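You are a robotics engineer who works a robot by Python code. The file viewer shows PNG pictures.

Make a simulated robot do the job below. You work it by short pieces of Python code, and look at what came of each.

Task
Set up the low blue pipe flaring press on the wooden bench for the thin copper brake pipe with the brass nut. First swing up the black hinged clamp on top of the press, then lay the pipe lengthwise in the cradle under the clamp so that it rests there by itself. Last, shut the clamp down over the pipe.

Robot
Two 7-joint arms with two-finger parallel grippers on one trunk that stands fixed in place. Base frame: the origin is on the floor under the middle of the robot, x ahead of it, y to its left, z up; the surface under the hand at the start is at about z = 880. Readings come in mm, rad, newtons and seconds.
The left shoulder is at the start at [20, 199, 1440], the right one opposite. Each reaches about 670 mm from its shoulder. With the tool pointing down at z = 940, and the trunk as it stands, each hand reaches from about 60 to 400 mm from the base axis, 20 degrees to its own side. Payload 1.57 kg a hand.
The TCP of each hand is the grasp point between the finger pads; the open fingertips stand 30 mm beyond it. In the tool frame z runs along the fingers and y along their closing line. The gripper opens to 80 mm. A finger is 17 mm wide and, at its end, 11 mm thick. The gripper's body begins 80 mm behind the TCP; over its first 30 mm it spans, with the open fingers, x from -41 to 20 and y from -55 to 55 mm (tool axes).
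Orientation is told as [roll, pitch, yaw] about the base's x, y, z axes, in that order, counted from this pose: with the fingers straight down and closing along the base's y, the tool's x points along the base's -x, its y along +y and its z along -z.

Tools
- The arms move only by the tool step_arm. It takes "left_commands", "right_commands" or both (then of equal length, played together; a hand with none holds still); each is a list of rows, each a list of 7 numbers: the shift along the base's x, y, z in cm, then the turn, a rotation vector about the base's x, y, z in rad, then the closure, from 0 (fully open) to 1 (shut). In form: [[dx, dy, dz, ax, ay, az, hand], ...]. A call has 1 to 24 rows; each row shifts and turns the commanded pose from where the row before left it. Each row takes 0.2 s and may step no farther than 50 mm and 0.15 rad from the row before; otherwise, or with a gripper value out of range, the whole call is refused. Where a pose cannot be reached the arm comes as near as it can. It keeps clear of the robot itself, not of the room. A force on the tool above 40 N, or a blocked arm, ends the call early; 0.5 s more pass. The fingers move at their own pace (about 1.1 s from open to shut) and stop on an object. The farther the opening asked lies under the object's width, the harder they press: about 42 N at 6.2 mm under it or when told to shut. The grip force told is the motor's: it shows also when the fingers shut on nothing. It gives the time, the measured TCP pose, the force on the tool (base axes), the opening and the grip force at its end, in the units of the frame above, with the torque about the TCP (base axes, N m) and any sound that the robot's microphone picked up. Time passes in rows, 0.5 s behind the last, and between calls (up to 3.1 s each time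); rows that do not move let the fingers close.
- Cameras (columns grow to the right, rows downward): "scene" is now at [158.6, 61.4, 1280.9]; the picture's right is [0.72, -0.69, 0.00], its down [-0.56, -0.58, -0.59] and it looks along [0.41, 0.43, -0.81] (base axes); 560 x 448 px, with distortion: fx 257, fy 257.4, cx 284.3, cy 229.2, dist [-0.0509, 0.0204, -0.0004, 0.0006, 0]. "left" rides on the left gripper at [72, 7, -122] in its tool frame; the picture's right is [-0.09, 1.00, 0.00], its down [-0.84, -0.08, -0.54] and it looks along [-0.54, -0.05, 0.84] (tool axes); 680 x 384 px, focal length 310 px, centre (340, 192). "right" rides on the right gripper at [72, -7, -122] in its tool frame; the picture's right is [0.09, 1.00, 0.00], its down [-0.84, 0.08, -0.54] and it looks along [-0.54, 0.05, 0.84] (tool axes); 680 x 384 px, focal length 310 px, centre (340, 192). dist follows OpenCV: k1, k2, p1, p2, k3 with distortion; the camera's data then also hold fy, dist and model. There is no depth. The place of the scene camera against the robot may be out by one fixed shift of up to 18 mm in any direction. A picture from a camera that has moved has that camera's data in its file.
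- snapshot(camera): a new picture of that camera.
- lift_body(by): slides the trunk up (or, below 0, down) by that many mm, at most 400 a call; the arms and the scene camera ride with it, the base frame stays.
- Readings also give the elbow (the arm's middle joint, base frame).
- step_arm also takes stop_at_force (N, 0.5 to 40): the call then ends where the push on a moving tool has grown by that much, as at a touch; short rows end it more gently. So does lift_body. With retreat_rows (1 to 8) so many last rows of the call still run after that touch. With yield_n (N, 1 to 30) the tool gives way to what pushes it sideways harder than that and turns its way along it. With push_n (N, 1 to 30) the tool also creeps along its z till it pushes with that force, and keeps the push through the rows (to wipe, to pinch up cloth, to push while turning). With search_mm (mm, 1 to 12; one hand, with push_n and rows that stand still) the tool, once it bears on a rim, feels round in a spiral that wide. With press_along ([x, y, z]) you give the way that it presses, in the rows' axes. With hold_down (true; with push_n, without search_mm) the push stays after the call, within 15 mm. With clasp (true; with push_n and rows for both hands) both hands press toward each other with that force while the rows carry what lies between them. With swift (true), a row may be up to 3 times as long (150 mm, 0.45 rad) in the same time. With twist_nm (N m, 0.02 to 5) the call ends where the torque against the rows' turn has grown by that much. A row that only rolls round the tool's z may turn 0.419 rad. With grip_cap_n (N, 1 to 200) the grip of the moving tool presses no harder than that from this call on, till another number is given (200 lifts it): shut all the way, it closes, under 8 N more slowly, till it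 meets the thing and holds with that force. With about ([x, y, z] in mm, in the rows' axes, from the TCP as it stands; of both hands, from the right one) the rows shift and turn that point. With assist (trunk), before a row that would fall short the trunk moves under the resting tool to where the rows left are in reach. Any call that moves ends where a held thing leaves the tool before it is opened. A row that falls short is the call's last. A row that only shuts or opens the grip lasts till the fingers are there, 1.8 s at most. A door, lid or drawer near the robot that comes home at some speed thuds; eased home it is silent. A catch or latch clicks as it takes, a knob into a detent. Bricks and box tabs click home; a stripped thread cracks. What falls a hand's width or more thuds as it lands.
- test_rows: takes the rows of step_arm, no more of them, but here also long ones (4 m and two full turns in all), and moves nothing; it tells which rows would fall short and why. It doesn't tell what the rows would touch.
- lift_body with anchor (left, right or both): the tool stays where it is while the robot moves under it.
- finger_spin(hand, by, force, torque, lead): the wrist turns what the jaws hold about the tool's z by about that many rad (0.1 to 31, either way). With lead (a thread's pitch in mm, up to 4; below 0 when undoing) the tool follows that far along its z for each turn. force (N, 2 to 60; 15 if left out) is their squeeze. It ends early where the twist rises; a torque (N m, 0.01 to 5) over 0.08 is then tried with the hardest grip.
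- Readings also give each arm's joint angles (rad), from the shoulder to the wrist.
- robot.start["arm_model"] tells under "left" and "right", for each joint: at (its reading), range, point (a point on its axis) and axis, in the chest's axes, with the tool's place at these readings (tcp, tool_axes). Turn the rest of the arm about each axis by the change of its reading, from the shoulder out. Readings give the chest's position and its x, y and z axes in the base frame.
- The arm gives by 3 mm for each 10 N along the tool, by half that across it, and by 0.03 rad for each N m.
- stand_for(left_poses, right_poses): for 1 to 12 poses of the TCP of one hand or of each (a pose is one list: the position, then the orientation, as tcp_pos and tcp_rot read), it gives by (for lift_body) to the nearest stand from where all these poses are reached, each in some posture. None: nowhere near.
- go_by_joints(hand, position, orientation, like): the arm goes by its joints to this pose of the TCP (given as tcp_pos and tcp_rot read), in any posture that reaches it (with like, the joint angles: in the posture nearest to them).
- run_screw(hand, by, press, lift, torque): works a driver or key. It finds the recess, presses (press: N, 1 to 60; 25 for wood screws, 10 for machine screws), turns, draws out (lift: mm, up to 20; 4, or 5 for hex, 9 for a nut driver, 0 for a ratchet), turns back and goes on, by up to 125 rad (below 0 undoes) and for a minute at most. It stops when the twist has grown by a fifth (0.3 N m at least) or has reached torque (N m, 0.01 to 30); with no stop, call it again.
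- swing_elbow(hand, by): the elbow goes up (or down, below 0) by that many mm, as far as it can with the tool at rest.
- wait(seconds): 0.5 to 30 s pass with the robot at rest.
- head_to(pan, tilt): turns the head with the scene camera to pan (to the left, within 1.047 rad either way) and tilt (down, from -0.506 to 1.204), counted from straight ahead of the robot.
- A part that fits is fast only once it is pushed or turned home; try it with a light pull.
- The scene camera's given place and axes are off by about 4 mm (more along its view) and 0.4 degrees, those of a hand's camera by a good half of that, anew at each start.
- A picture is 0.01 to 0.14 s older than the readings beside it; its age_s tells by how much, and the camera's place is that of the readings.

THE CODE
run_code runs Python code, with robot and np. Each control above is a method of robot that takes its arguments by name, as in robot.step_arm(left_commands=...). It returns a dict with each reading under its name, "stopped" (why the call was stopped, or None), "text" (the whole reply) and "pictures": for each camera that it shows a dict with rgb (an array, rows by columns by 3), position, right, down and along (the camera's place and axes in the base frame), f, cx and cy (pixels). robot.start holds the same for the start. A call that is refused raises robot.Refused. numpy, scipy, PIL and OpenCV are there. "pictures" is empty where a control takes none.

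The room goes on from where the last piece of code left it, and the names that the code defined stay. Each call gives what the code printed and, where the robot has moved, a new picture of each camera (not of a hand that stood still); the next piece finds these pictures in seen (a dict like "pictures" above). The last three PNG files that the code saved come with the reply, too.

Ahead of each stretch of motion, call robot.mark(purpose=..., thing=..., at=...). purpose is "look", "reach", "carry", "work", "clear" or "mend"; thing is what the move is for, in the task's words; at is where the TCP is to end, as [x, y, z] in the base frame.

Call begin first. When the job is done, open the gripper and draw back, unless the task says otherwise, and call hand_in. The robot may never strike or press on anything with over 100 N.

Request:
begin()

```text
The code runs in /workdir/runs/start0.
time: 0.0
left_tcp_pos: [224.9, 329.4, 1266.5]
left_tcp_rot: [0.0, 0.0, 0.0]
left_wrist_force: [-0.2, -0.2, 0.3]
left_ft_torque: [0.01, -0.01, 0.0]
left_grip_width: 80.1
left_gripper_force: 0.1
left_joint angles: [-0.321, 1.48, 0.543, 2.25, 1.642, -1.798, 0.649]
left_elbow: [39.9, 439.6, 1424.7]
right_tcp_pos: [345.1, 41.6, 1237.2]
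right_tcp_rot: [-0.001, -0.001, 0.0]
right_wrist_force: [0.1, -0.4, -0.2]
right_ft_torque: [-0.01, -0.02, 0.03]
right_grip_width: 80.0
right_gripper_force: 0.2
right_joint angles: [1.372, -0.084, -1.251, 1.232, 1.264, -1.813, 1.244]
right_elbow: [254.3, -154.3, 1403.4]
trunk travel left (down, up): [-815.0, 425.0]
chest position: [0.2, -0.1, 1440.6]
chest axes: [[1.0, 0.0, 0.0], [0.0, 1.0, 0.0], [0.0, 0.0, 1.0]]
head pan, tilt: [0.808, 0.937]
at 0 s; pictures: scene, right, left
```

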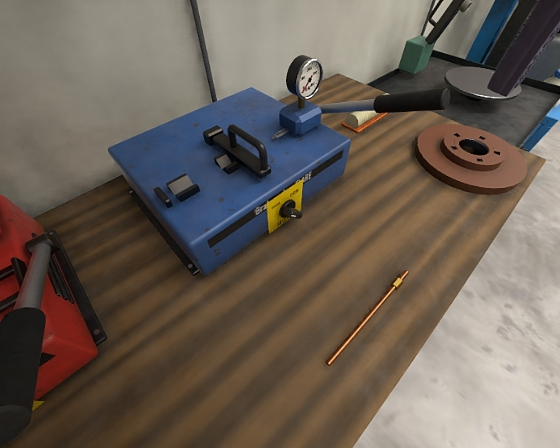

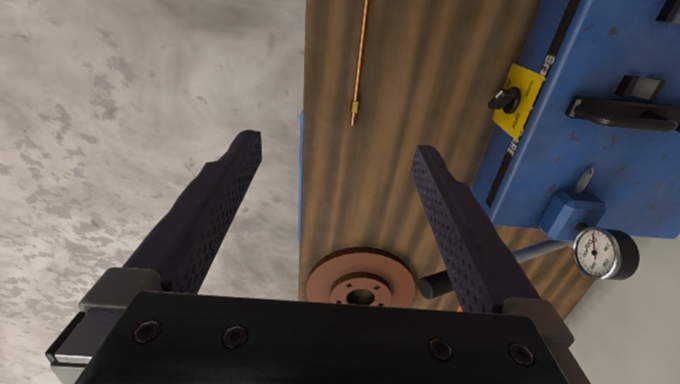

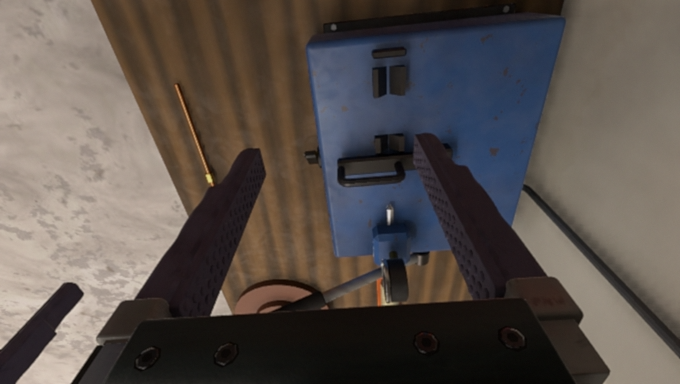

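```python
from PIL import Image
import cv2
S=robot.start
print([k for k in S])
P0=S['pictures']
for k,p in P0.items():
    print(k,{a:b for a,b in p.items() if a!='rgb'})
def crop(p,box,name,s=5):
    im=Image.fromarray(p['rgb']).crop(box)
    im=im.resize((im.width*s,im.height*s),Image.BICUBIC); im.save(name)
crop(P0['scene'],(130,90,330,240),'a.png',6)
crop(P0['left'],(290,20,490,270),'b.png',5)
crop(P0['right'],(480,0,680,250),'c.png',5)
print(S['arm_model'])
```

```text
['stopped', 'text', 'time', 'left_tcp_pos', 'left_tcp_rot', 'left_wrist_force', 'left_ft_torque', 'left_grip_width', 'left_gripper_force', 'left_joint angles', 'left_elbow', 'right_tcp_pos', 'right_tcp_rot', 'right_wrist_force', 'right_ft_torque', 'right_grip_width', 'right_gripper_force', 'right_joint angles', 'right_elbow', 'trunk travel left (down, up)', 'chest position', 'chest axes', 'head pan, tilt', 'pictures', 'arm_model']
scene {'position': array([ 158.6,   61.4, 1280.9]), 'right': array([ 0.7227, -0.6912,  0.    ]), 'down': array([-0.5567, -0.5821, -0.5927]), 'along': array([ 0.4096,  0.4283, -0.8054]), 'f': 257.0, 'cx': 284.3, 'cy': 229.2, 'fy': 257.4, 'dist': array([-0.0509,  0.0204, -0.0004,  0.0006,  0.    ]), 'model': 'radial', 'age_s': 0.031}
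right {'position': array([ 273.7,   35.5, 1359. ]), 'right': array([-9.360e-02,  9.956e-01, -1.000e-04]), 'down': array([0.8367, 0.0787, 0.542 ]), 'along': array([ 0.5397,  0.0506, -0.8403]), 'f': 310.5, 'cx': 340.0, 'cy': 192.0, 'age_s': 0.026}
left {'position': array([ 152.6,  336. , 1388.6]), 'right': array([0.0918, 0.9958, 0.0012]), 'down': array([ 0.8371, -0.0779,  0.5415]), 'along': array([ 0.5393, -0.0487, -0.8408]), 'f': 310.5, 'cx': 340.0, 'cy': 192.0, 'age_s': 0.031}
{'left': {'at': [-0.32062, 1.47934, 0.54297, 2.25008, 1.64235, -1.79734, 0.64874], 'range': [[-1.15192, 2.96706], [-0.40143, 2.56563], [-2.56563, 2.56563], [0.03491, 2.51327], [-2.86234, 2.86234], [-2.00713, 2.00713], [-3.00197, 3.00197]], 'point': [[20.0, 137.8, 0.0], [20.0, 198.9, 0.0], [17.9, 270.4, -6.2], [38.7, 438.4, -15.0], [109.0, 417.8, 2.7], [225.5, 329.4, 36.4], [225.5, 329.4, -18.6]], 'axis': [[0.0, -1.0, 0.0], [0.949, 0.0, -0.3152], [0.0288, -0.9958, 0.0867], [0.2217, -0.0782, -0.972], [-0.7765, 0.5888, -0.2245], [-0.6042, -0.7968, -0.0001], [0.0, -0.0001, 1.0]], 'slides': [False, False, False, False, False, False, False], 'tcp': [225.5, 329.5, -173.6], 'tool_axes': [[-1.0, 0.0, 0.0], [0.0, 1.0, 0.0001], [0.0, 0.0001, -1.0]]}, 'right': {'at': [1.37148, -0.08378, -1.2507, 1.23185, 1.26292, -1.8134, 1.24494], 'range': [[-1.15192, 2.96706], [-0.40143, 2.56563], [-2.56563, 2.56563], [0.03491, 2.51327], [-2.86234, 2.86234], [-2.00713, 2.00713], [-3.00197, 3.00197]], 'point': [[20.0, -137.8, 0.0], [20.0, -198.9, 0.0], [90.1, -192.9, -14.2], [253.2, -154.1, -38.7], [299.4, -95.3, -29.5], [346.0, 42.8, 6.6], [346.0, 42.8, -48.4]], 'axis': [[0.0, -1.0, 0.0], [-0.198, 0.0, -0.9802], [0.9768, 0.0837, -0.1974], [0.2138, -0.3135, 0.9252], [0.3101, 0.9199, 0.24], [0.9476, -0.3195, 0.0004], [0.0003,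 -0.0003, -1.0]], 'slides': [False, False, False, False, False, False, False], 'tcp': [346.0, 42.7, -203.4], 'tool_axes': [[-1.0, -0.0006, -0.0003], [-0.0006, 1.0, -0.0003], [0.0003, -0.0003, -1.0]]}}
at 0 s; pictures: a.png, b.png, c.png
```

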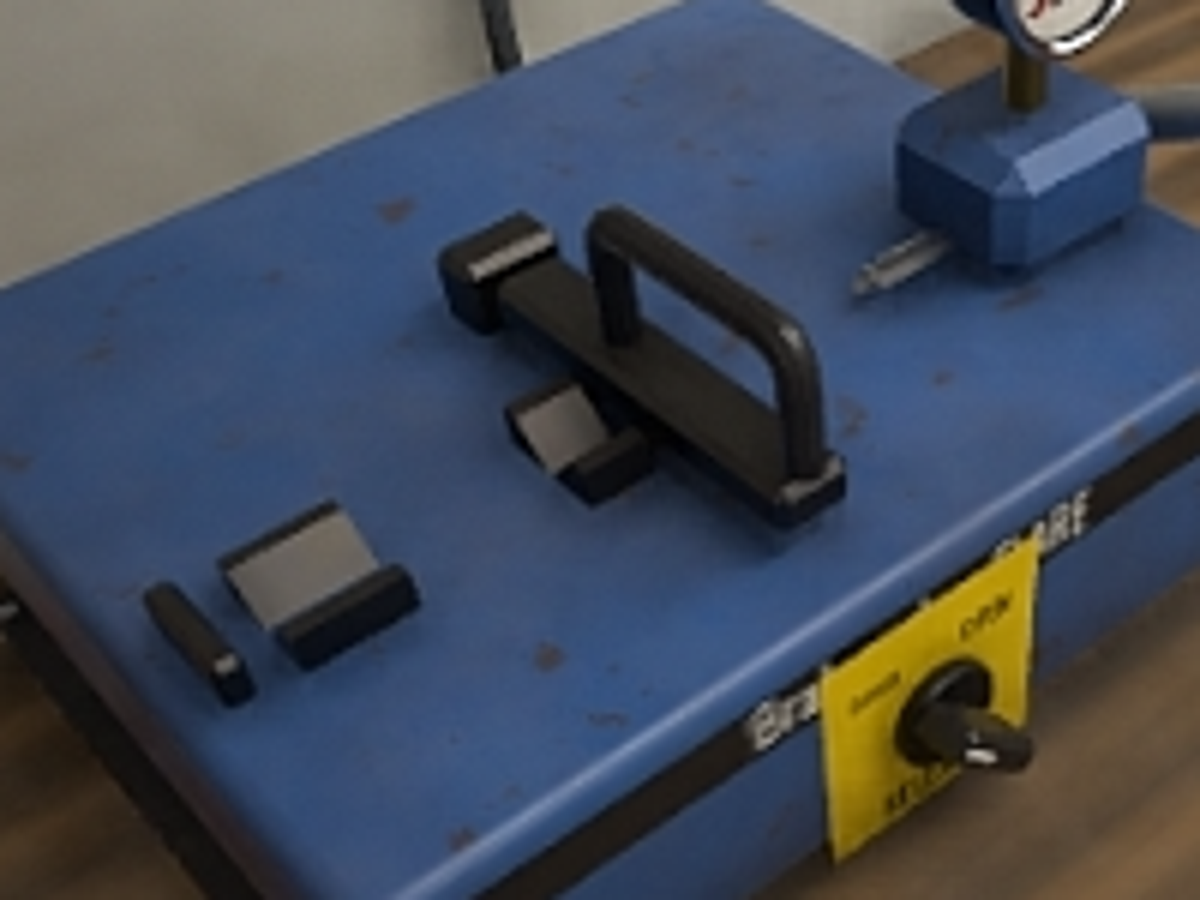

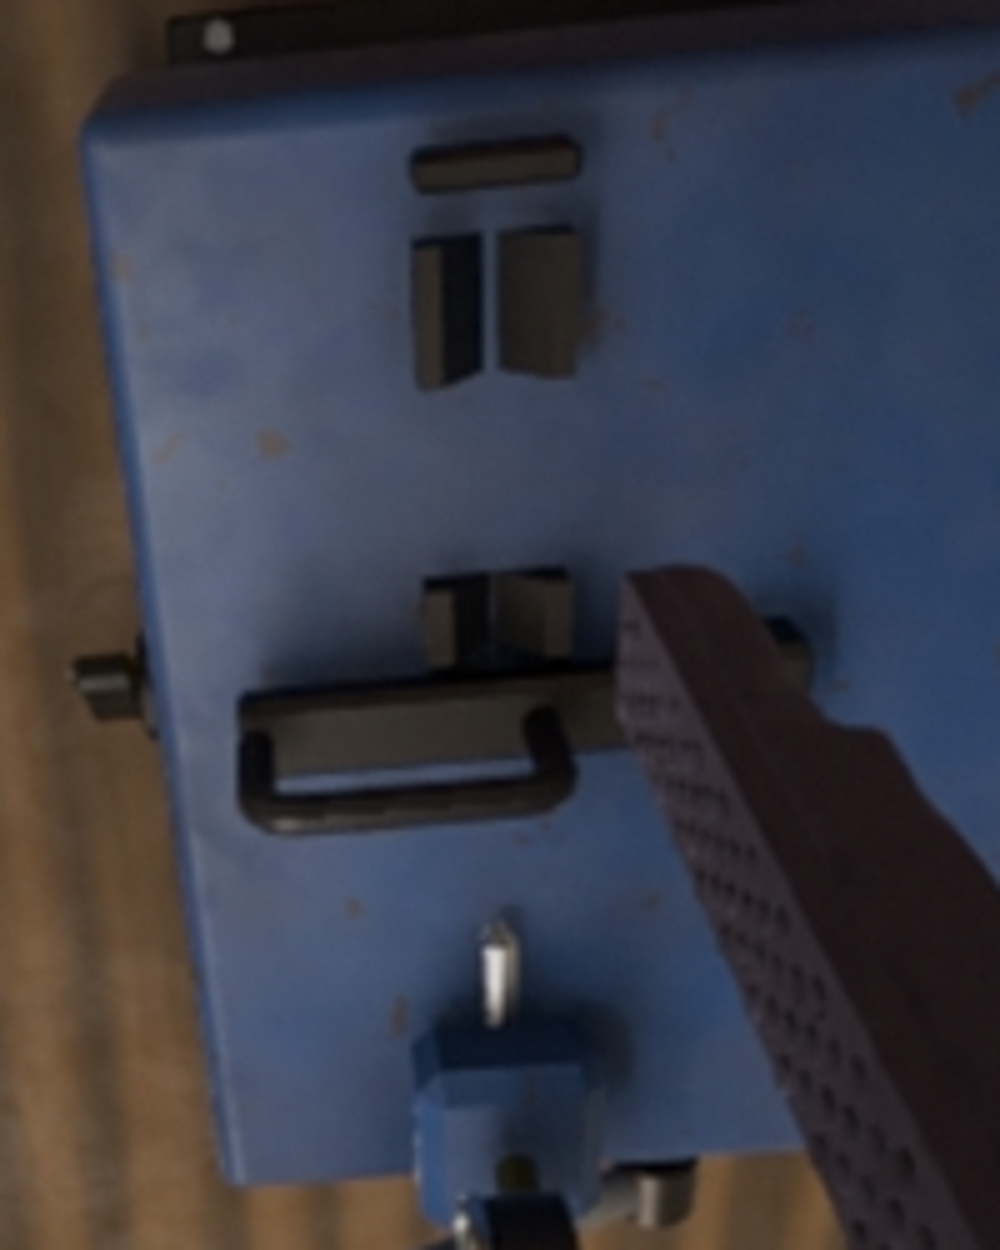

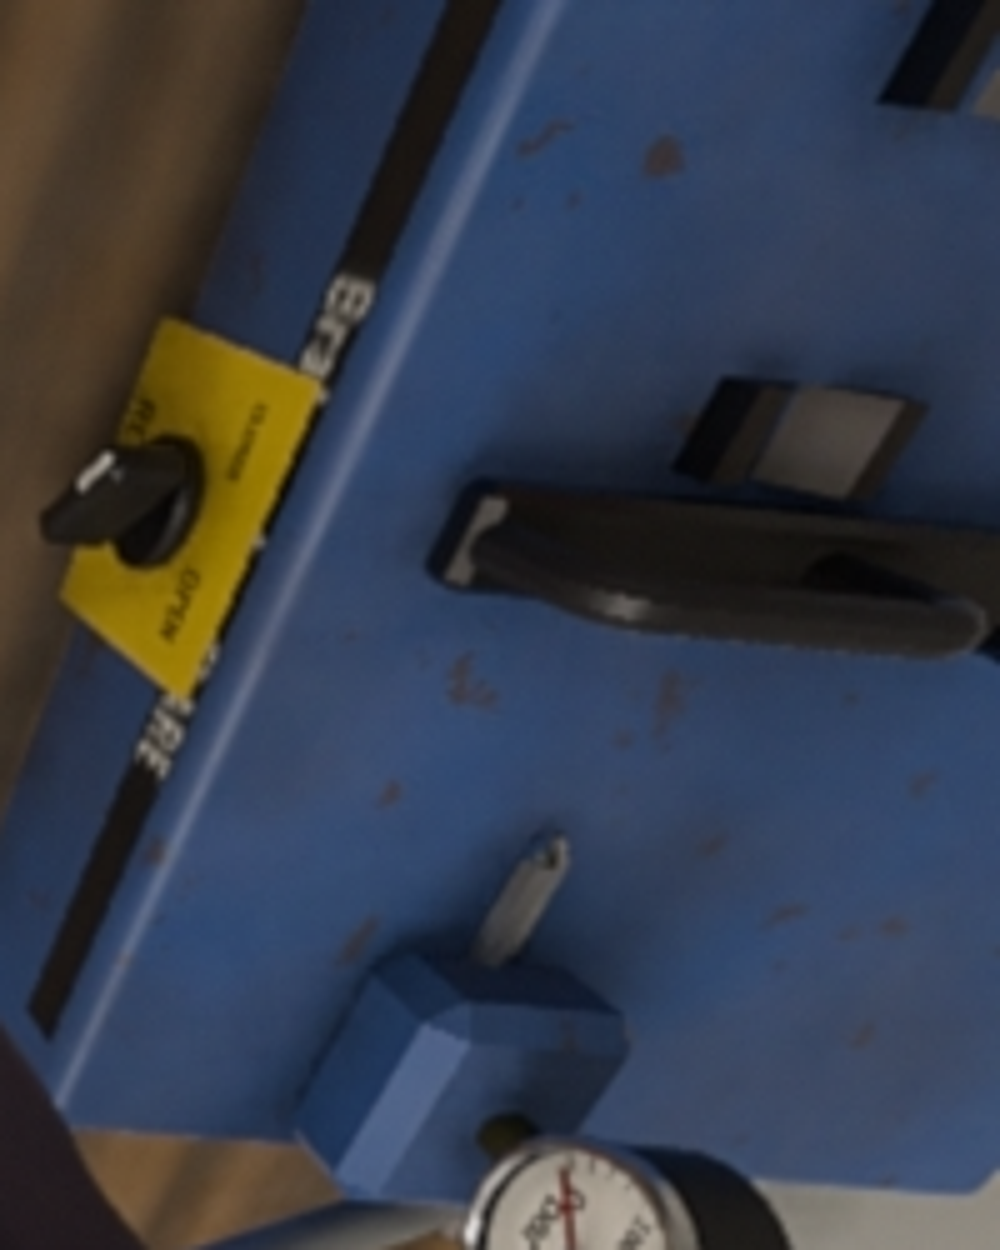

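```python
def ray(p,u,v):
    fy=p.get('fy',p['f'])
    if 'dist' in p:
        K=np.array([[p['f'],0,p['cx']],[0,fy,p['cy']],[0,0,1]])
        x,y=cv2.undistortPoints(np.array([[[u,v]]],float),K,np.array(p['dist']))[0,0]
    else:
        x,y=(u-p['cx'])/p['f'],(v-p['cy'])/fy
    d=np.array(p['along'])+x*np.array(p['right'])+y*np.array(p['down'])
    return np.array(p['position'],float),d/np.linalg.norm(d)
def proj(p,X):
    d=np.array(X,float)-p['position']
    c=np.array([d@p['right'],d@p['down'],d@p['along']])
    fy=p.get('fy',p['f'])
    if 'dist' in p:
        K=np.array([[p['f'],0,p['cx']],[0,fy,p['cy']],[0,0,1]])
        return cv2.projectPoints(c[None],np.zeros(3),np.zeros(3),K,np.array(p['dist']))[0].ravel()
    return np.array([p['cx']+p['f']*c[0]/c[2],p['cy']+fy*c[1]/c[2]])
def onz(p,u,v,z):
    o,d=ray(p,u,v); return o+d*(z-o[2])/d[2]
def tri(obs):
    A=np.zeros((3,3));b=np.zeros(3);R=[]
    for p,u,v in obs:
        o,d=ray(p,u,v);M=np.eye(3)-np.outer(d,d);A+=M;b+=M@o;R.append((o,M))
    X=np.linalg.solve(A,b)
    return X,[round(float(np.linalg.norm(M@(X-o))),1) for o,M in R]
np.set_printoptions(precision=1,suppress=True)
sc,L,Rr=P0['scene'],P0['left'],P0['right']
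a=lambda x,y:(sc,130+x/6-.5,90+y/6-.5)
b=lambda x,y:(L,290+x/5-.5,20+y/5-.5)
c=lambda x,y:(Rr,480+x/5-.5,y/5-.5)
pts={'spot1':[a(548,657),b(272,444),c(662,157)],
'spot2':[a(943,378),b(352,907),c(390,795)],
'ram tip':[a(858,290),b(500,920),c(555,840)],
'spot3':[a(1020,296),b(400,1015),c(360,940)],
'spotback':[a(395,210),b(797,555)],
'V2 far-top corner(-x,+y)':[a(505,408),b(570,572),c(925,405)],
'handle front top':[a(793,330),b(275,822),c(615,605)],
}
for k,o in pts.items():
    print(k,*tri(o), ' LR:',tri(o[1:]) if len(o)==3 else '')
crop(sc,(310,255,430,375),'a.png',8)
crop(L,(160,70,240,200),'b.png',8)
crop(Rr,(320,0,400,140),'c.png',8)
for u,v in [(360,447),(545,160)]: print(onz(sc,u,v,880))
```

```text
spot1 [280.4 330.4 984.2] [2.5, 1.3, 1.2]  LR: (array([281.5, 329.8, 984.6]), [0.0, 0.0])
spot2 [432.6 342.4 984.9] [0.6, 1.3, 0.9]  LR: (array([432.4, 342.6, 984.8]), [1.1, 1.1])
ram tip [438.8 388.2 990.3] [0.9, 1.9, 1.1]  LR: (array([438.6, 388.5, 989.9]), [1.5, 1.5])
spot3 [477.8 355.2 985.4] [2.0, 2.0, 0.6]  LR: (array([477.3, 355.9, 984.5]), [1.1, 1.1])
spotback [ 313.7  452.2 1037.9] [10.2, 10.2]  LR: 
V2 far-top corner(-x,+y) [321.1 407.2 997.3] [1.3, 1.7, 2.1]  LR: (array([321.8, 407.3, 995.7]), [1.7, 1.7])
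handle front top [ 361.5  322.5 1045.1] [2.0, 0.6, 2.1]  LR: (array([ 362.2,  322.8, 1042.2]), [0.6, 0.6])
[202.  -26.1 880. ]
[983.1 -21.8 880. ]
at 0 s; pictures: a.png, b.png, c.png
```

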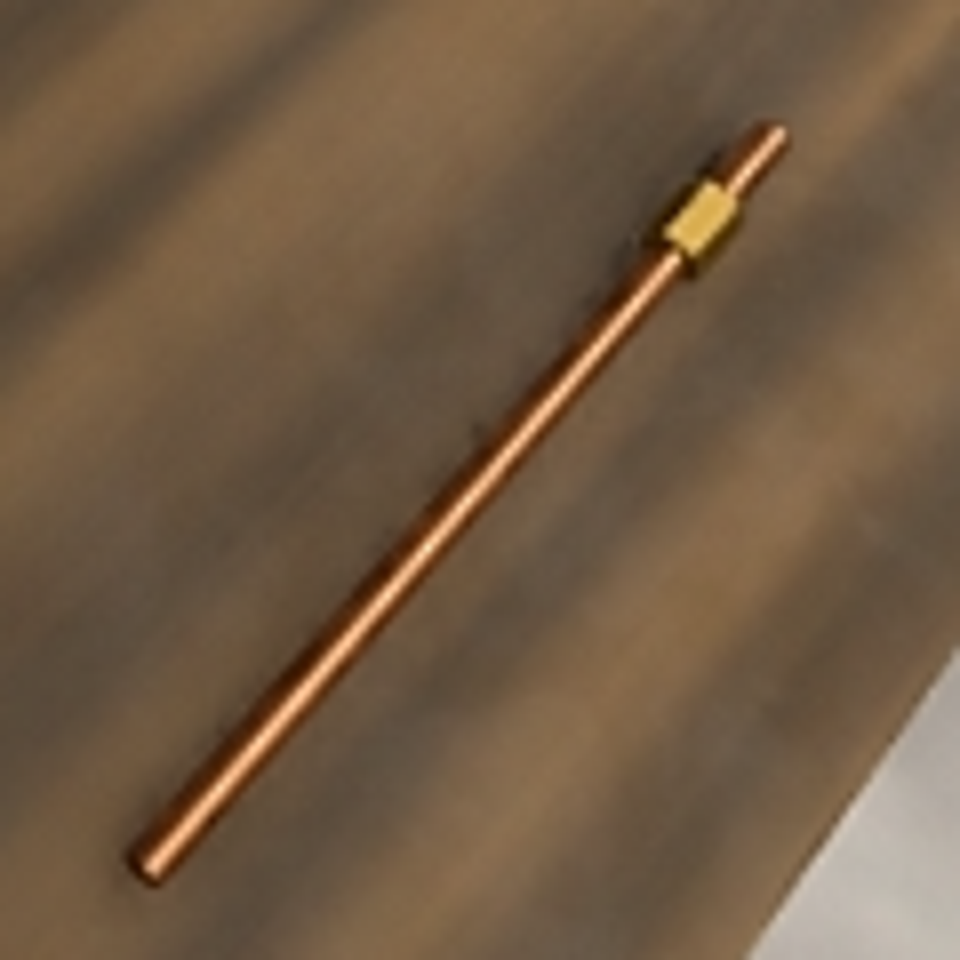

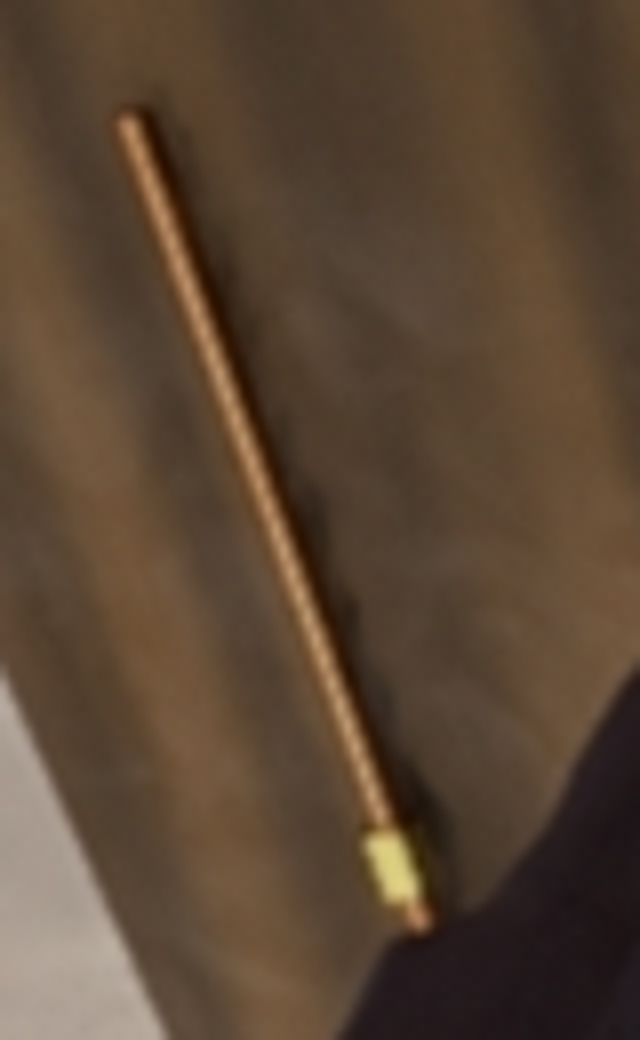

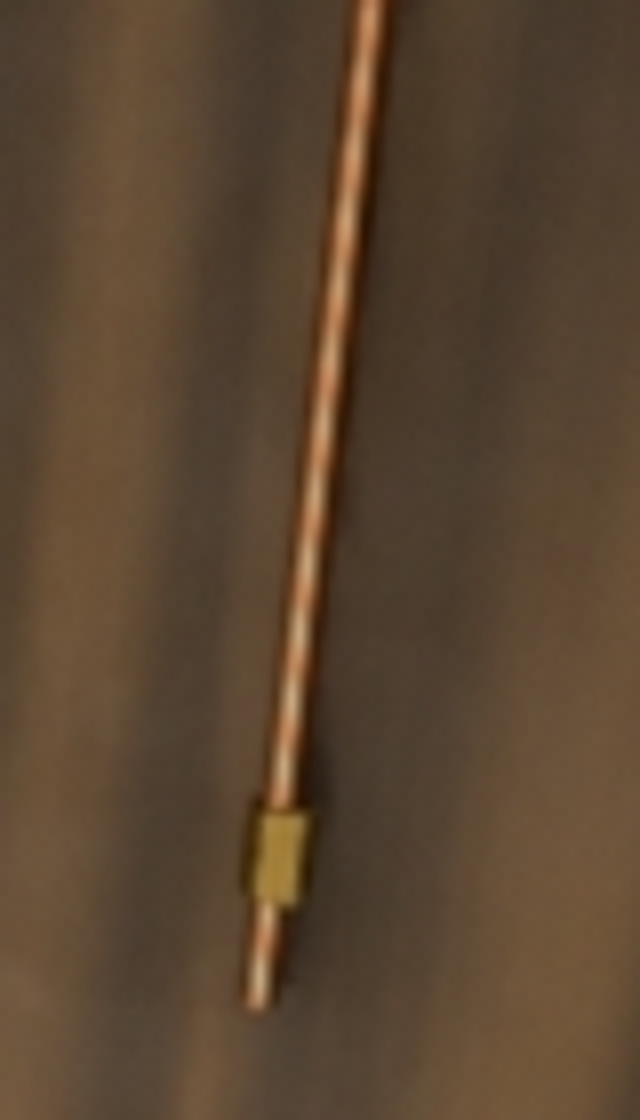

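```python
a2=lambda x,y:(sc,310+x/8-.5,255+y/8-.5)
b2=lambda x,y:(L,160+x/8-.5,70+y/8-.5)
c2=lambda x,y:(Rr,320+x/8-.5,y/8-.5)
print('nut',tri([a2(697,228),b2(393,866),c2(277,856)]))
print('tail',tri([a2(148,868),b2(130,112)]))
print('tip',tri([a2(775,130),c2(260,1008)]))
for z in(883,885):
    print(z,onz(*a2(148,868),z),onz(*b2(130,112),z),onz(*a2(775,130),z),onz(*c2(260,1008),z),onz(*c2(372,0),z))
print('stop ends',tri([a(158,592),b(575,160)]),tri([a(228,662),b(418,178)]))
print('V1 corners',tri([a(220,562),b(578,230)]),tri([a(332,500),b(576,376)]),tri([a(296,645),b(415,245)]),tri([a(412,575),b(420,388),c(930,108)]))
print('V1 groove',onz(*b(488,232),985),onz(*b(490,370),985),'V2 groove',onz(*b(492,575),985))
print('V2',tri([a(575,485),b(424,588),c(762,385)]),tri([a(572,380),b(568,655),c(868,505)]))
print('bar front corners',tri([a(778,500),b(240,705),c(495,495)]),tri([a(842,462),b(243,785),c(450,585)]))
print('handle rear top',tri([a(608,218),b(560,790),c(965,628)]))
print('handle rear foot',tri([a(620,338),b(542,722),c(830,572)]))
print('handle front foot',tri([a(803,470),b(257,745),c(490,550)]))
crop(sc,(195,115,285,185),'a.png',12)
crop(L,(325,125,465,200),'b.png',8)
crop(Rr,(560,60,680,150),'c.png',9)
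```

```text
nut (array([418.6,  66.2, 887.7]), [5.1, 1.1, 4.6])
tail (array([249.1,  62.1, 873. ]), [2.6, 2.6])
tip (array([446.7,  66.3, 892.3]), [4.5, 4.5])
883 [244.2  62.2 883. ] [249.8  67.1 883. ] [452.2  61.9 883. ] [451.3  71.4 883. ] [279.  70. 883.]
885 [243.8  62.2 885. ] [249.5  68.1 885. ] [450.7  61.9 885. ] [450.6  71.3 885. ] [279.   69.8 885. ]
stop ends (array([ 213.8,  404.9, 1001.9]), [2.8, 2.8]) (array([ 214.5,  368.9, 1002.5]), [2.4, 2.4])
V1 corners (array([230.5, 406.3, 999.6]), [1.8, 1.8]) (array([264.7, 406.5, 999.9]), [1.8, 1.8]) (array([230.7, 368.1, 996.8]), [1.9, 1.9]) (array([266.2, 368.8, 997.1]), [2.1, 0.9, 1.6])
V1 groove [233.8 387.  985. ] [267.3 387.2 985. ] V2 groove [323.5 387.2 985. ]
V2 (array([320.2, 368.6, 995.8]), [3.4, 1.4, 2.5]) (array([344.2, 407. , 997.1]), [1.3, 0.7, 1.7])
bar front corners (array([ 348.2,  315.7, 1004.3]), [1.5, 1.1, 1.8]) (array([ 370. ,  314. , 1006.7]), [1.8, 1.2, 0.7])
handle rear top (array([ 358.4,  396.1, 1046.1]), [1.0, 0.6, 0.8])
handle rear foot (array([ 357.8,  397.9, 1008.6]), [1.2, 0.4, 1.0])
handle front foot (array([ 360.1,  319.3, 1005.7]), [1.3, 1.0, 1.7])
at 0 s; pictures: a.png, b.png, c.png
```

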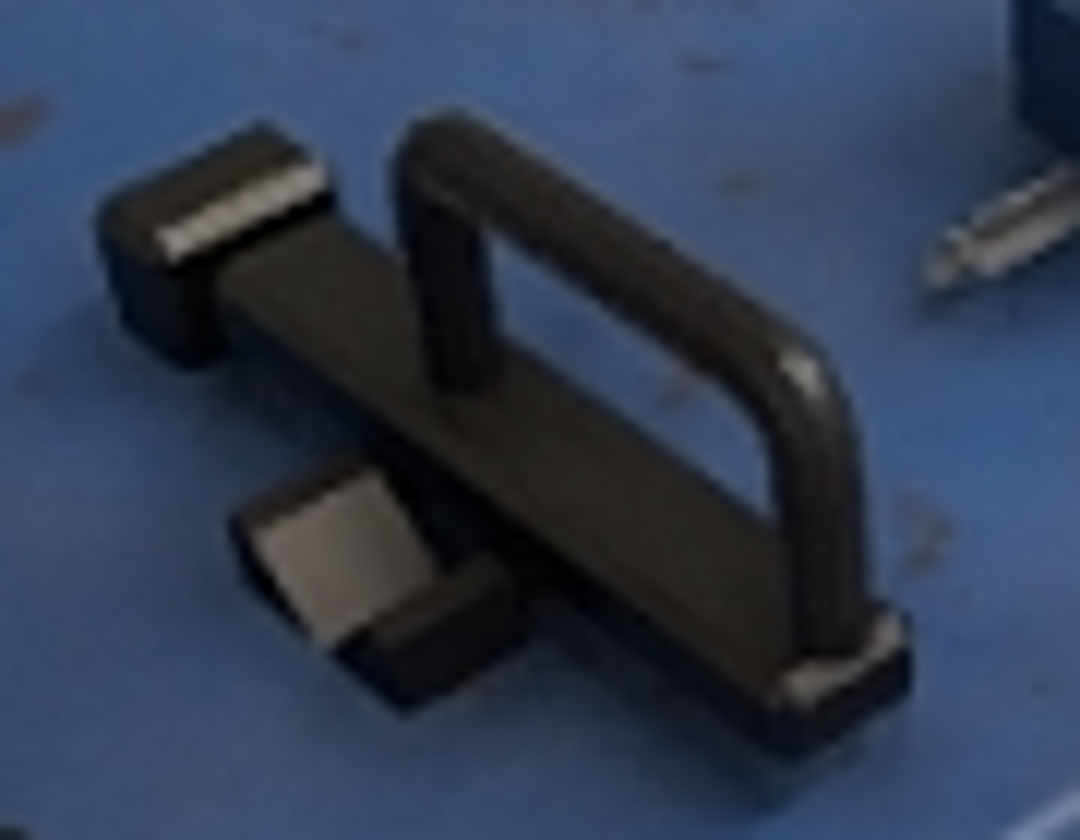

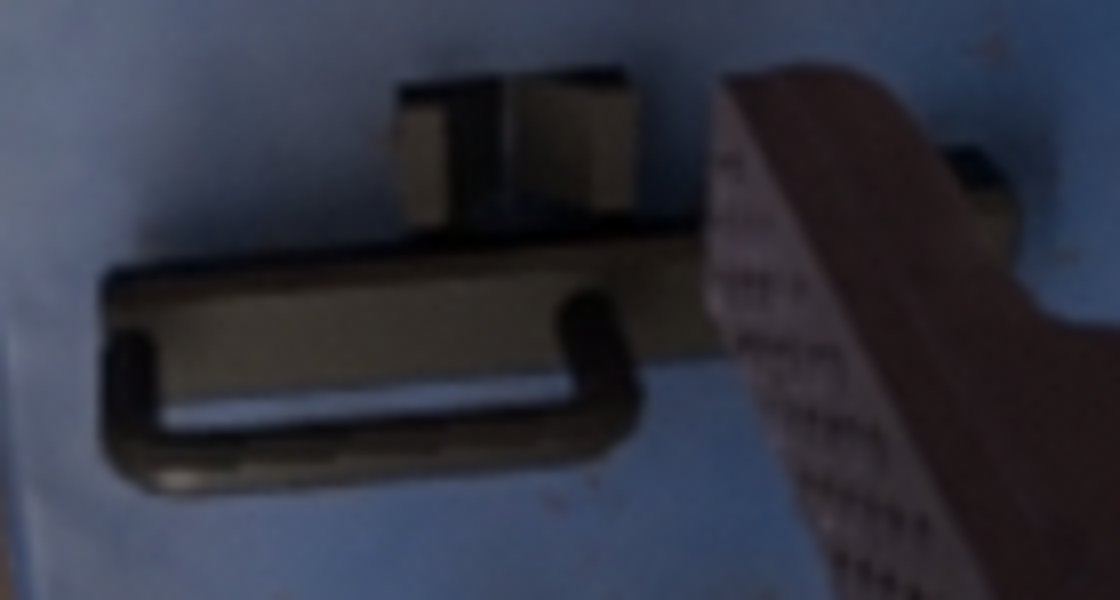

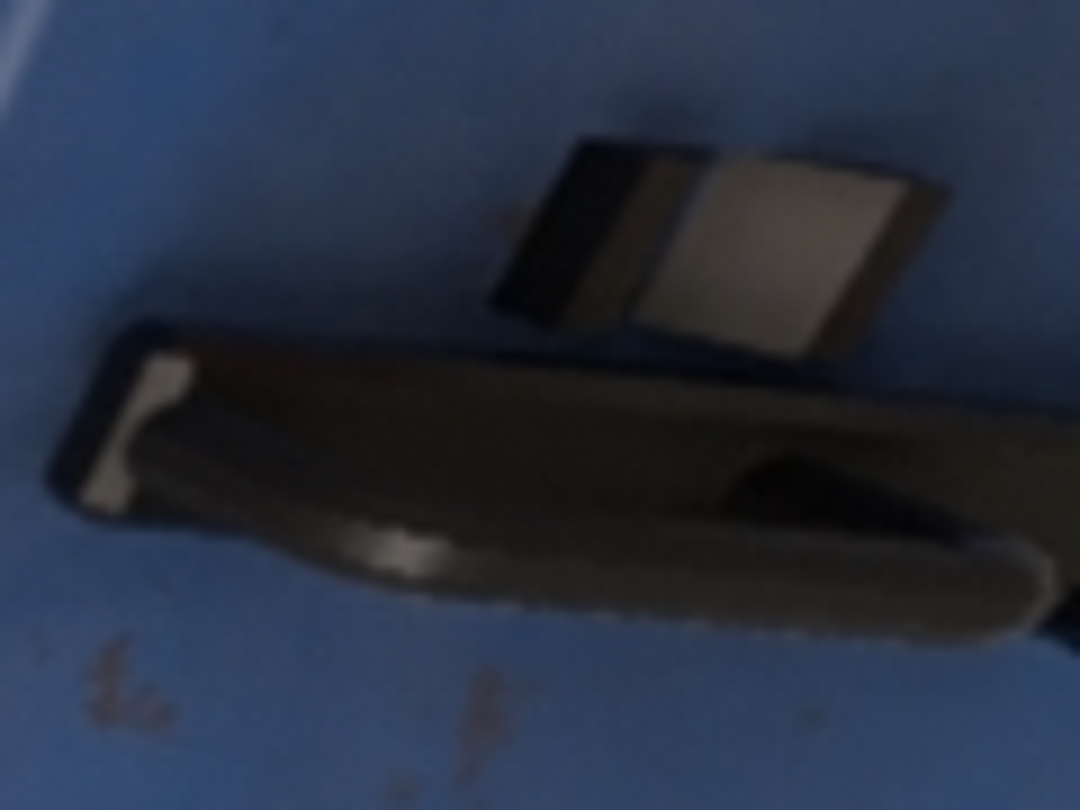

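```python
a3=lambda x,y:(sc,195+x/12-.5,115+y/12-.5)
b3=lambda x,y:(L,325+x/8-.5,125+y/8-.5)
def onx(p,u,v,x):
    o,d=ray(p,u,v); return o+d*(x-o[0])/d[0]
def ony(p,u,v,y):
    o,d=ray(p,u,v); return o+d*(y-o[1])/d[1]
print('block foot',onz(*a3(122,322),985),onz(*a3(190,368),985),onz(*a3(222,350),985))
for n,q in dict(tb=(98,215),tf=(165,255),bar=(218,275),barlow=(225,315),barfrontlow=(790,758),barfronttop=(775,700)).items(): print(n,onx(*a3(*q),343),onx(*a3(*q),347))
for z in (1008,1012,1016): print(z,[onz(*a3(*q),z) for q in [(112,195),(260,122),(315,160),(160,235)]])
print('L block',onz(*b3(985,150),985),onz(*b3(1018,200),1010))
print('gauge',tri([(sc,309,78),(Rr,597,252)]), tri([(sc,305,77),(Rr,604,254),(L,395,281)]))
print('lever end',tri([(sc,445,99),(Rr,426,288)]))
print('press corners',onz(L,309,45,985),onz(L,565,18,985),onz(L,336,256,985),onz(sc,250,87,985))
print('wall', onz(sc,70,200,880),onz(sc,310,84,880))
for s in (1,):
    im=Image.fromarray(sc['rgb']).resize((1400,1120),Image.BICUBIC);im.save('a.png')
```

```text
block foot [343.3 477.6 985. ] [344.3 459.5 985. ] [350.7 459.9 985. ]
tb [ 343.   474.7 1005.9] [ 347.   483.7 1000. ]
tf [ 343.   455.  1008.2] [ 347.   463.5 1002.3]
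bar [ 343.   439.1 1012.3] [ 347.   447.2 1006.5]
barlow [ 343.  440. 1005.] [347.  448.2 999. ]
barfrontlow [ 343.   309.2 1001.9] [347.  314.6 995.9]
barfronttop [ 343.   311.2 1010.6] [ 347.   316.6 1004.8]
1008 [array([ 346.1,  474.7, 1008. ]), array([ 374.3,  475.4, 1008. ]), array([ 374.4,  460.3, 1008. ]), array([ 345.5,  460.3, 1008. ])]
1012 [array([ 343.4,  468.6, 1012. ]), array([ 371.2,  469.3, 1012. ]), array([ 371.2,  454.5, 1012. ]), array([ 342.8,  454.4, 1012. ])]
1016 [array([ 340.6,  462.6, 1016. ]), array([ 368. ,  463.3, 1016. ]), array([ 368.1,  448.6, 1016. ]), array([ 340. ,  448.6, 1016. ])]
L block [344.4 470.6 985. ] [ 342.1  468.6 1010. ]
gauge (array([ 501.9,  360.9, 1089.9]), [0.1, 0.1]) (array([ 513.2,  382.8, 1080.1]), [2.4, 0.7, 1.8])
lever end (array([ 558.3,  162.5, 1110.2]), [2.4, 2.4])
press corners [201.8 295.1 985. ] [200.9 588.9 985. ] [545.9 293.1 985. ] [548.5 591.7 985. ]
wall [ 79.3 654.3 880. ] [847.5 655.8 880. ]
at 0 s; pictures: a.png
```

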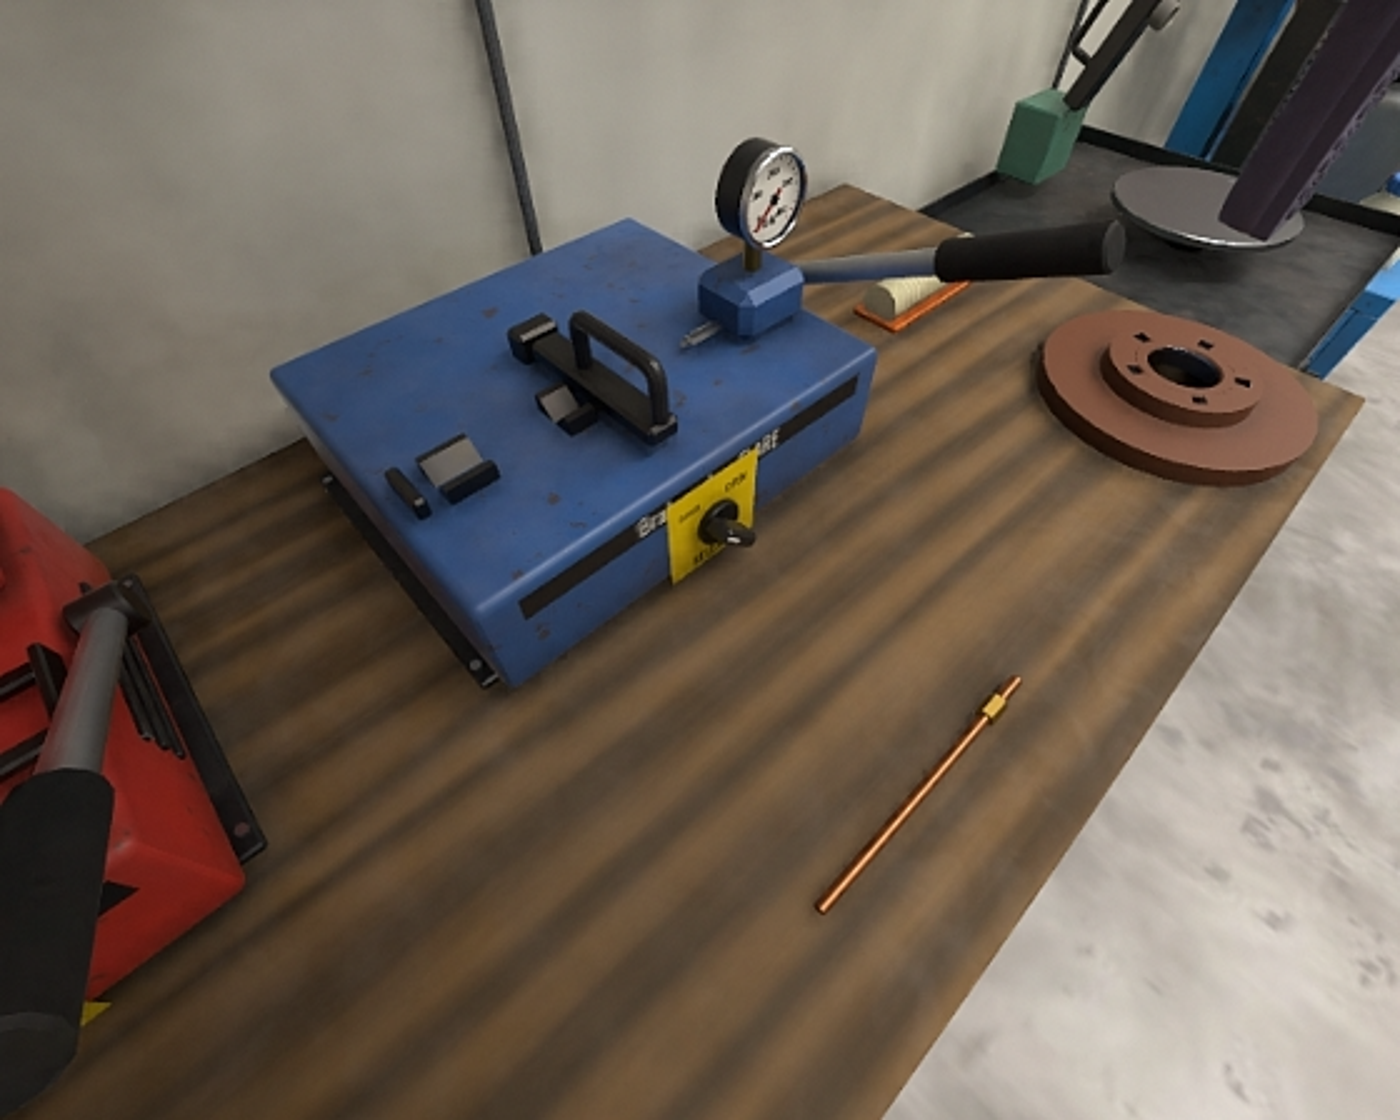

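```python
from scipy.spatial.transform import Rotation as Rot, Slerp
print('red base',onz(sc,97,352,880),onz(sc,106,338,880),onz(sc,53,231,880))
for x in (40,55,70,85): print(x,'pivot',onx(sc,38,243,x),'grip start',onx(sc,25,315,x),'end',onx(sc,5,420,x))
# conduit: intersect left-camera rays with the scene camera's plane through it
o,d1=ray(sc,194,2);_,d2=ray(sc,214,98);n=np.cross(d1,d2)
for uv in [(527,189),(600,266),(675,345)]:
    o2,d=ray(L,*uv);print('conduit',o2+d*((o-o2)@n)/(d@n))
R0=np.diag([-1.,1,-1])
def rpy(R): return Rot.from_matrix(R@R0.T).as_euler('xyz')
def Rof(r): return Rot.from_euler('xyz',r).as_matrix()@R0
H=np.array([359,463,1001.])
def grasp(pitch,yaw,G=np.array([359,320,1023.]),off=15):
    R=Rot.from_euler('yz',[-(90-pitch),yaw],degrees=True).as_matrix()@R0
    return G-off*R[:,2],R
def swing(p,R,deg,H=H):
    Q=Rot.from_euler('x',-deg,degrees=True).as_matrix();return H+Q@(p-H),Q@R
sh=np.array([20,199,1440.])
for pitch,yaw in [(0,30),(5,32),(10,35),(5,40),(5,25)]:
    p,R=grasp(pitch,yaw);out=[];poses=[]
    for t in (0,30,60,90,100,110):
        q,Q=swing(p,R,t);w=q-210*Q[:,2];out.append(int(np.linalg.norm(w-sh)));poses.append([*map(float,q),*map(float,rpy(Q))])
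    print(pitch,yaw,out,'wrist end',w,'cam start',p+R@np.array([72,7,-122]),robot.stand_for(left_poses=poses)['text'])
print(robot.stand_for(left_poses=[[322,69,911,0,0,0],[295,387,1017,0,0,0]])['text'])
```

```text
red base [  9.9 303.1 880. ] [ 27.4 313.5 880. ] [ 27.2 588.8 880. ]
40 pivot [ 40.  441.5 985.9] grip start [  40.   270.9 1058. ] end [  40.   170.6 1099.6]
55 pivot [  55.   393.4 1023.2] grip start [  55.   244.4 1086.2] end [  55.   156.7 1122.6]
70 pivot [  70.   345.4 1060.5] grip start [  70.   217.9 1114.4] end [  70.   142.9 1145.5]
85 pivot [  85.   297.3 1097.8] grip start [  85.   191.4 1142.6] end [  85.   129.1 1168.4]
conduit [464.7 629.6 938.8]
conduit [ 466.5  631.  1115.1]
conduit [ 467.7  632.  1216.9]
solution.py:74: UserWarning: Gimbal lock detected. Setting third angle to zero since it is not possible to uniquely determine all angles.
0 30 [441, 330, 296, 369, 407, 449] wrist end [ 164.1  571.1 1233.6] cam start [236.9 257.6 951. ] by: -100.0
5 32 [424, 315, 295, 383, 424, 468] wrist end [ 168.9  591.6 1232.8] cam start [234.2 250.3 963.2] by: -100.0
10 35 [409, 302, 297, 398, 442, 488] wrist end [ 177.5  612.8 1233.9] cam start [234.2 241.2 975.9] by: None
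5 40 [431, 310, 285, 380, 425, 471] wrist end [ 187.3  600.3 1256.5] cam start [245.1 233.6 963.2] by: None
5 25 [420, 324, 310, 390, 428, 468] wrist end [ 155.9  583.4 1210.2] cam start [226.7 266.  963.2] by: -100.0
by: None
at 0 s; pictures: scene
```

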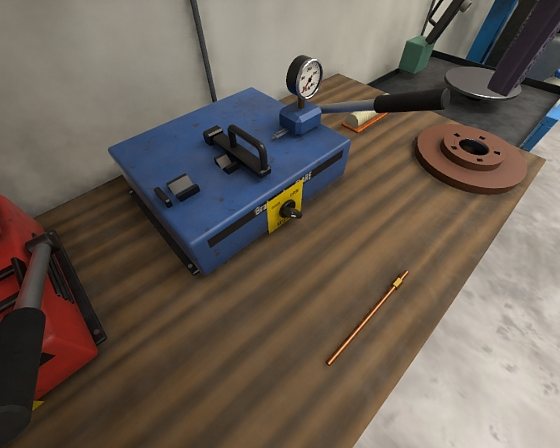

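```python
import warnings; warnings.filterwarnings('ignore')
for pose in ([322,69,911,0,0,0],[295,387,1017,0,0,0],[322,69,911,0,0,3.14],[322,69,911,0,-.2,0],[322,69,911,0,-.4,0],[322,69,911,0,-.7,0],[322,69,911,-.2,0,0],[400,69,911,0,0,0],[295,387,1017,0,-.4,0],[295,387,1017,.4,0,0]):
    print(pose,'L',robot.stand_for(left_poses=[pose])['text'],'R',robot.stand_for(right_poses=[pose])['text'])
print(robot.test_rows(left_commands=[[9.7,-26,-25,0,0,0,0],[0,0,-10.5,0,0,0,0]],right_commands=[[0,-25,0,0,0,0,0],[0,0,0,0,0,0,0]])['text'])
print(robot.test_rows(right_commands=[[-2.3,2.7,-22,0,0,0,0],[0,0,-10.6,0,0,0,0]])['text'])
```

```text
[322, 69, 911, 0, 0, 0] L by: None R by: -300.0
[295, 387, 1017, 0, 0, 0] L by: -100.0 R by: None
[322, 69, 911, 0, 0, 3.14] L by: None R by: -300.0
[322, 69, 911, 0, -0.2, 0] L by: -100.0 R by: -300.0
[322, 69, 911, 0, -0.4, 0] L by: -100.0 R by: -200.0
[322, 69, 911, 0, -0.7, 0] L by: -100.0 R by: -100.0
[322, 69, 911, -0.2, 0, 0] L by: None R by: -300.0
[400, 69, 911, 0, 0, 0] L by: None R by: None
[295, 387, 1017, 0, -0.4, 0] L by: 0.0 R by: None
[295, 387, 1017, 0.4, 0, 0] L by: 0.0 R by: None
every row is in reach
right hand would fall short: row 1, 2 (row 1: the arm would meet the robot's body; short by 13.0 mm and 0.0 rad; the last pose is in reach with the trunk moved by -200.0 mm; with assist the robot looks for a place from which the rows are in reach)
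at 0 s; pictures: scene
```

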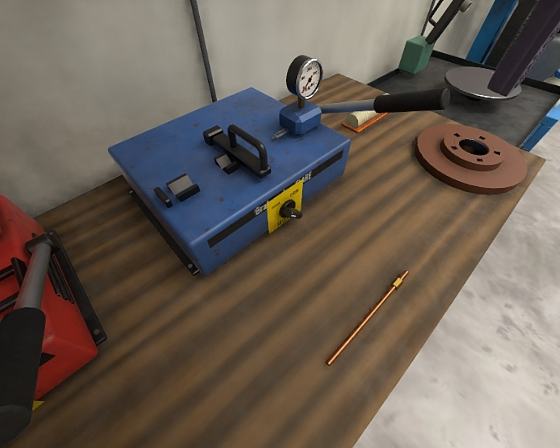

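```python
def rows_from(p,R,way):
    out=[]
    for q,Q,g in way:
        q=np.array(q,float)
        out.append([*map(float,(q-p)/10),*map(float,Rot.from_matrix(Q@R.T).as_rotvec()),float(g)]);p,R=q,Q
    return out
pL=np.array(S['left_tcp_pos']);RL=Rof(S['left_tcp_rot'])
for pitch,yaw in [(0,30),(5,32),(10,35),(5,40),(5,25),(10,25),(15,25),(15,35)]:
    p,R=grasp(pitch,yaw)
    way=[(p-60*R[:,2]+[0,0,40],R,.5),(p-50*R[:,2],R,.5),(p,R,.5)]+[(*swing(p,R,t),1) for t in range(10,121,10)]
    rows=rows_from(pL,RL,way)
    rr=[[0,-25,0,0,0,0,0]]+[[0]*7]*(len(rows)-1)
    print(pitch,yaw,robot.test_rows(left_commands=rows,right_commands=rr)['text'])
```

```text
0 30 left hand would fall short: row 1, 2, 3, 4, 5, 15 (row 1: joint 4 at its end (1 is at the shoulder); short by 180.0 mm and 1.344 rad; the last pose is in reach with the trunk moved by -100.0 mm; with assist the robot looks for a place from which the rows are in reach)
5 32 left hand would fall short: row 1, 2, 3, 4, 5, 14, 15 (row 1: joint 4 at its end (1 is at the shoulder); short by 174.0 mm and 1.257 rad; the last pose is in reach with the trunk moved by -150.0 mm; with assist the robot looks for a place from which the rows are in reach)
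10 35 left hand would fall short: row 1, 2, 3, 4, 14, 15 (row 1: joint 4 at its end (1 is at the shoulder); short by 168.0 mm and 1.204 rad; no clear posture reaches the last pose from here; with assist the robot looks for a place from which the rows are in reach)
5 40 left hand would fall short: row 1, 2, 3, 4, 5, 14, 15 (row 1: joint 4 at its end (1 is at the shoulder); short by 178.0 mm and 1.309 rad; no clear posture reaches the last pose from here; it does with the tool turned by [0.332, 0.192, 0.349] rad about the base axes; with assist the robot looks for a place from which the rows are in reach)
5 25 left hand would fall short: row 1, 2, 3, 4, 14, 15 (row 1: joint 4 at its end (1 is at the shoulder); short by 170.0 mm and 1.239 rad; the last pose is in reach with the trunk moved by -150.0 mm; with assist the robot looks for a place from which the rows are in reach)
10 25 left hand would fall short: row 1, 2, 3, 4, 14, 15 (row 1: joint 4 at its end (1 is at the shoulder); short by 162.0 mm and 1.134 rad; the last pose is in reach with the trunk moved by -200.0 mm; with assist the robot looks for a place from which the rows are in reach)
15 25 left hand would fall short: row 1, 2, 3, 13, 14, 15 (row 1: joint 4 at its end (1 is at the shoulder); short by 154.0 mm and 1.065 rad; no clear posture reaches the last pose from here; with assist the robot looks for a place from which the rows are in reach)
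15 35 left hand would fall short: row 1, 2, 3, 4, 14, 15 (row 1: joint 4 at its end (1 is at the shoulder); short by 159.0 mm and 1.1 rad; no clear posture reaches the last pose from here; with assist the robot looks for a place from which the rows are in reach)
at 0 s; pictures: scene
```

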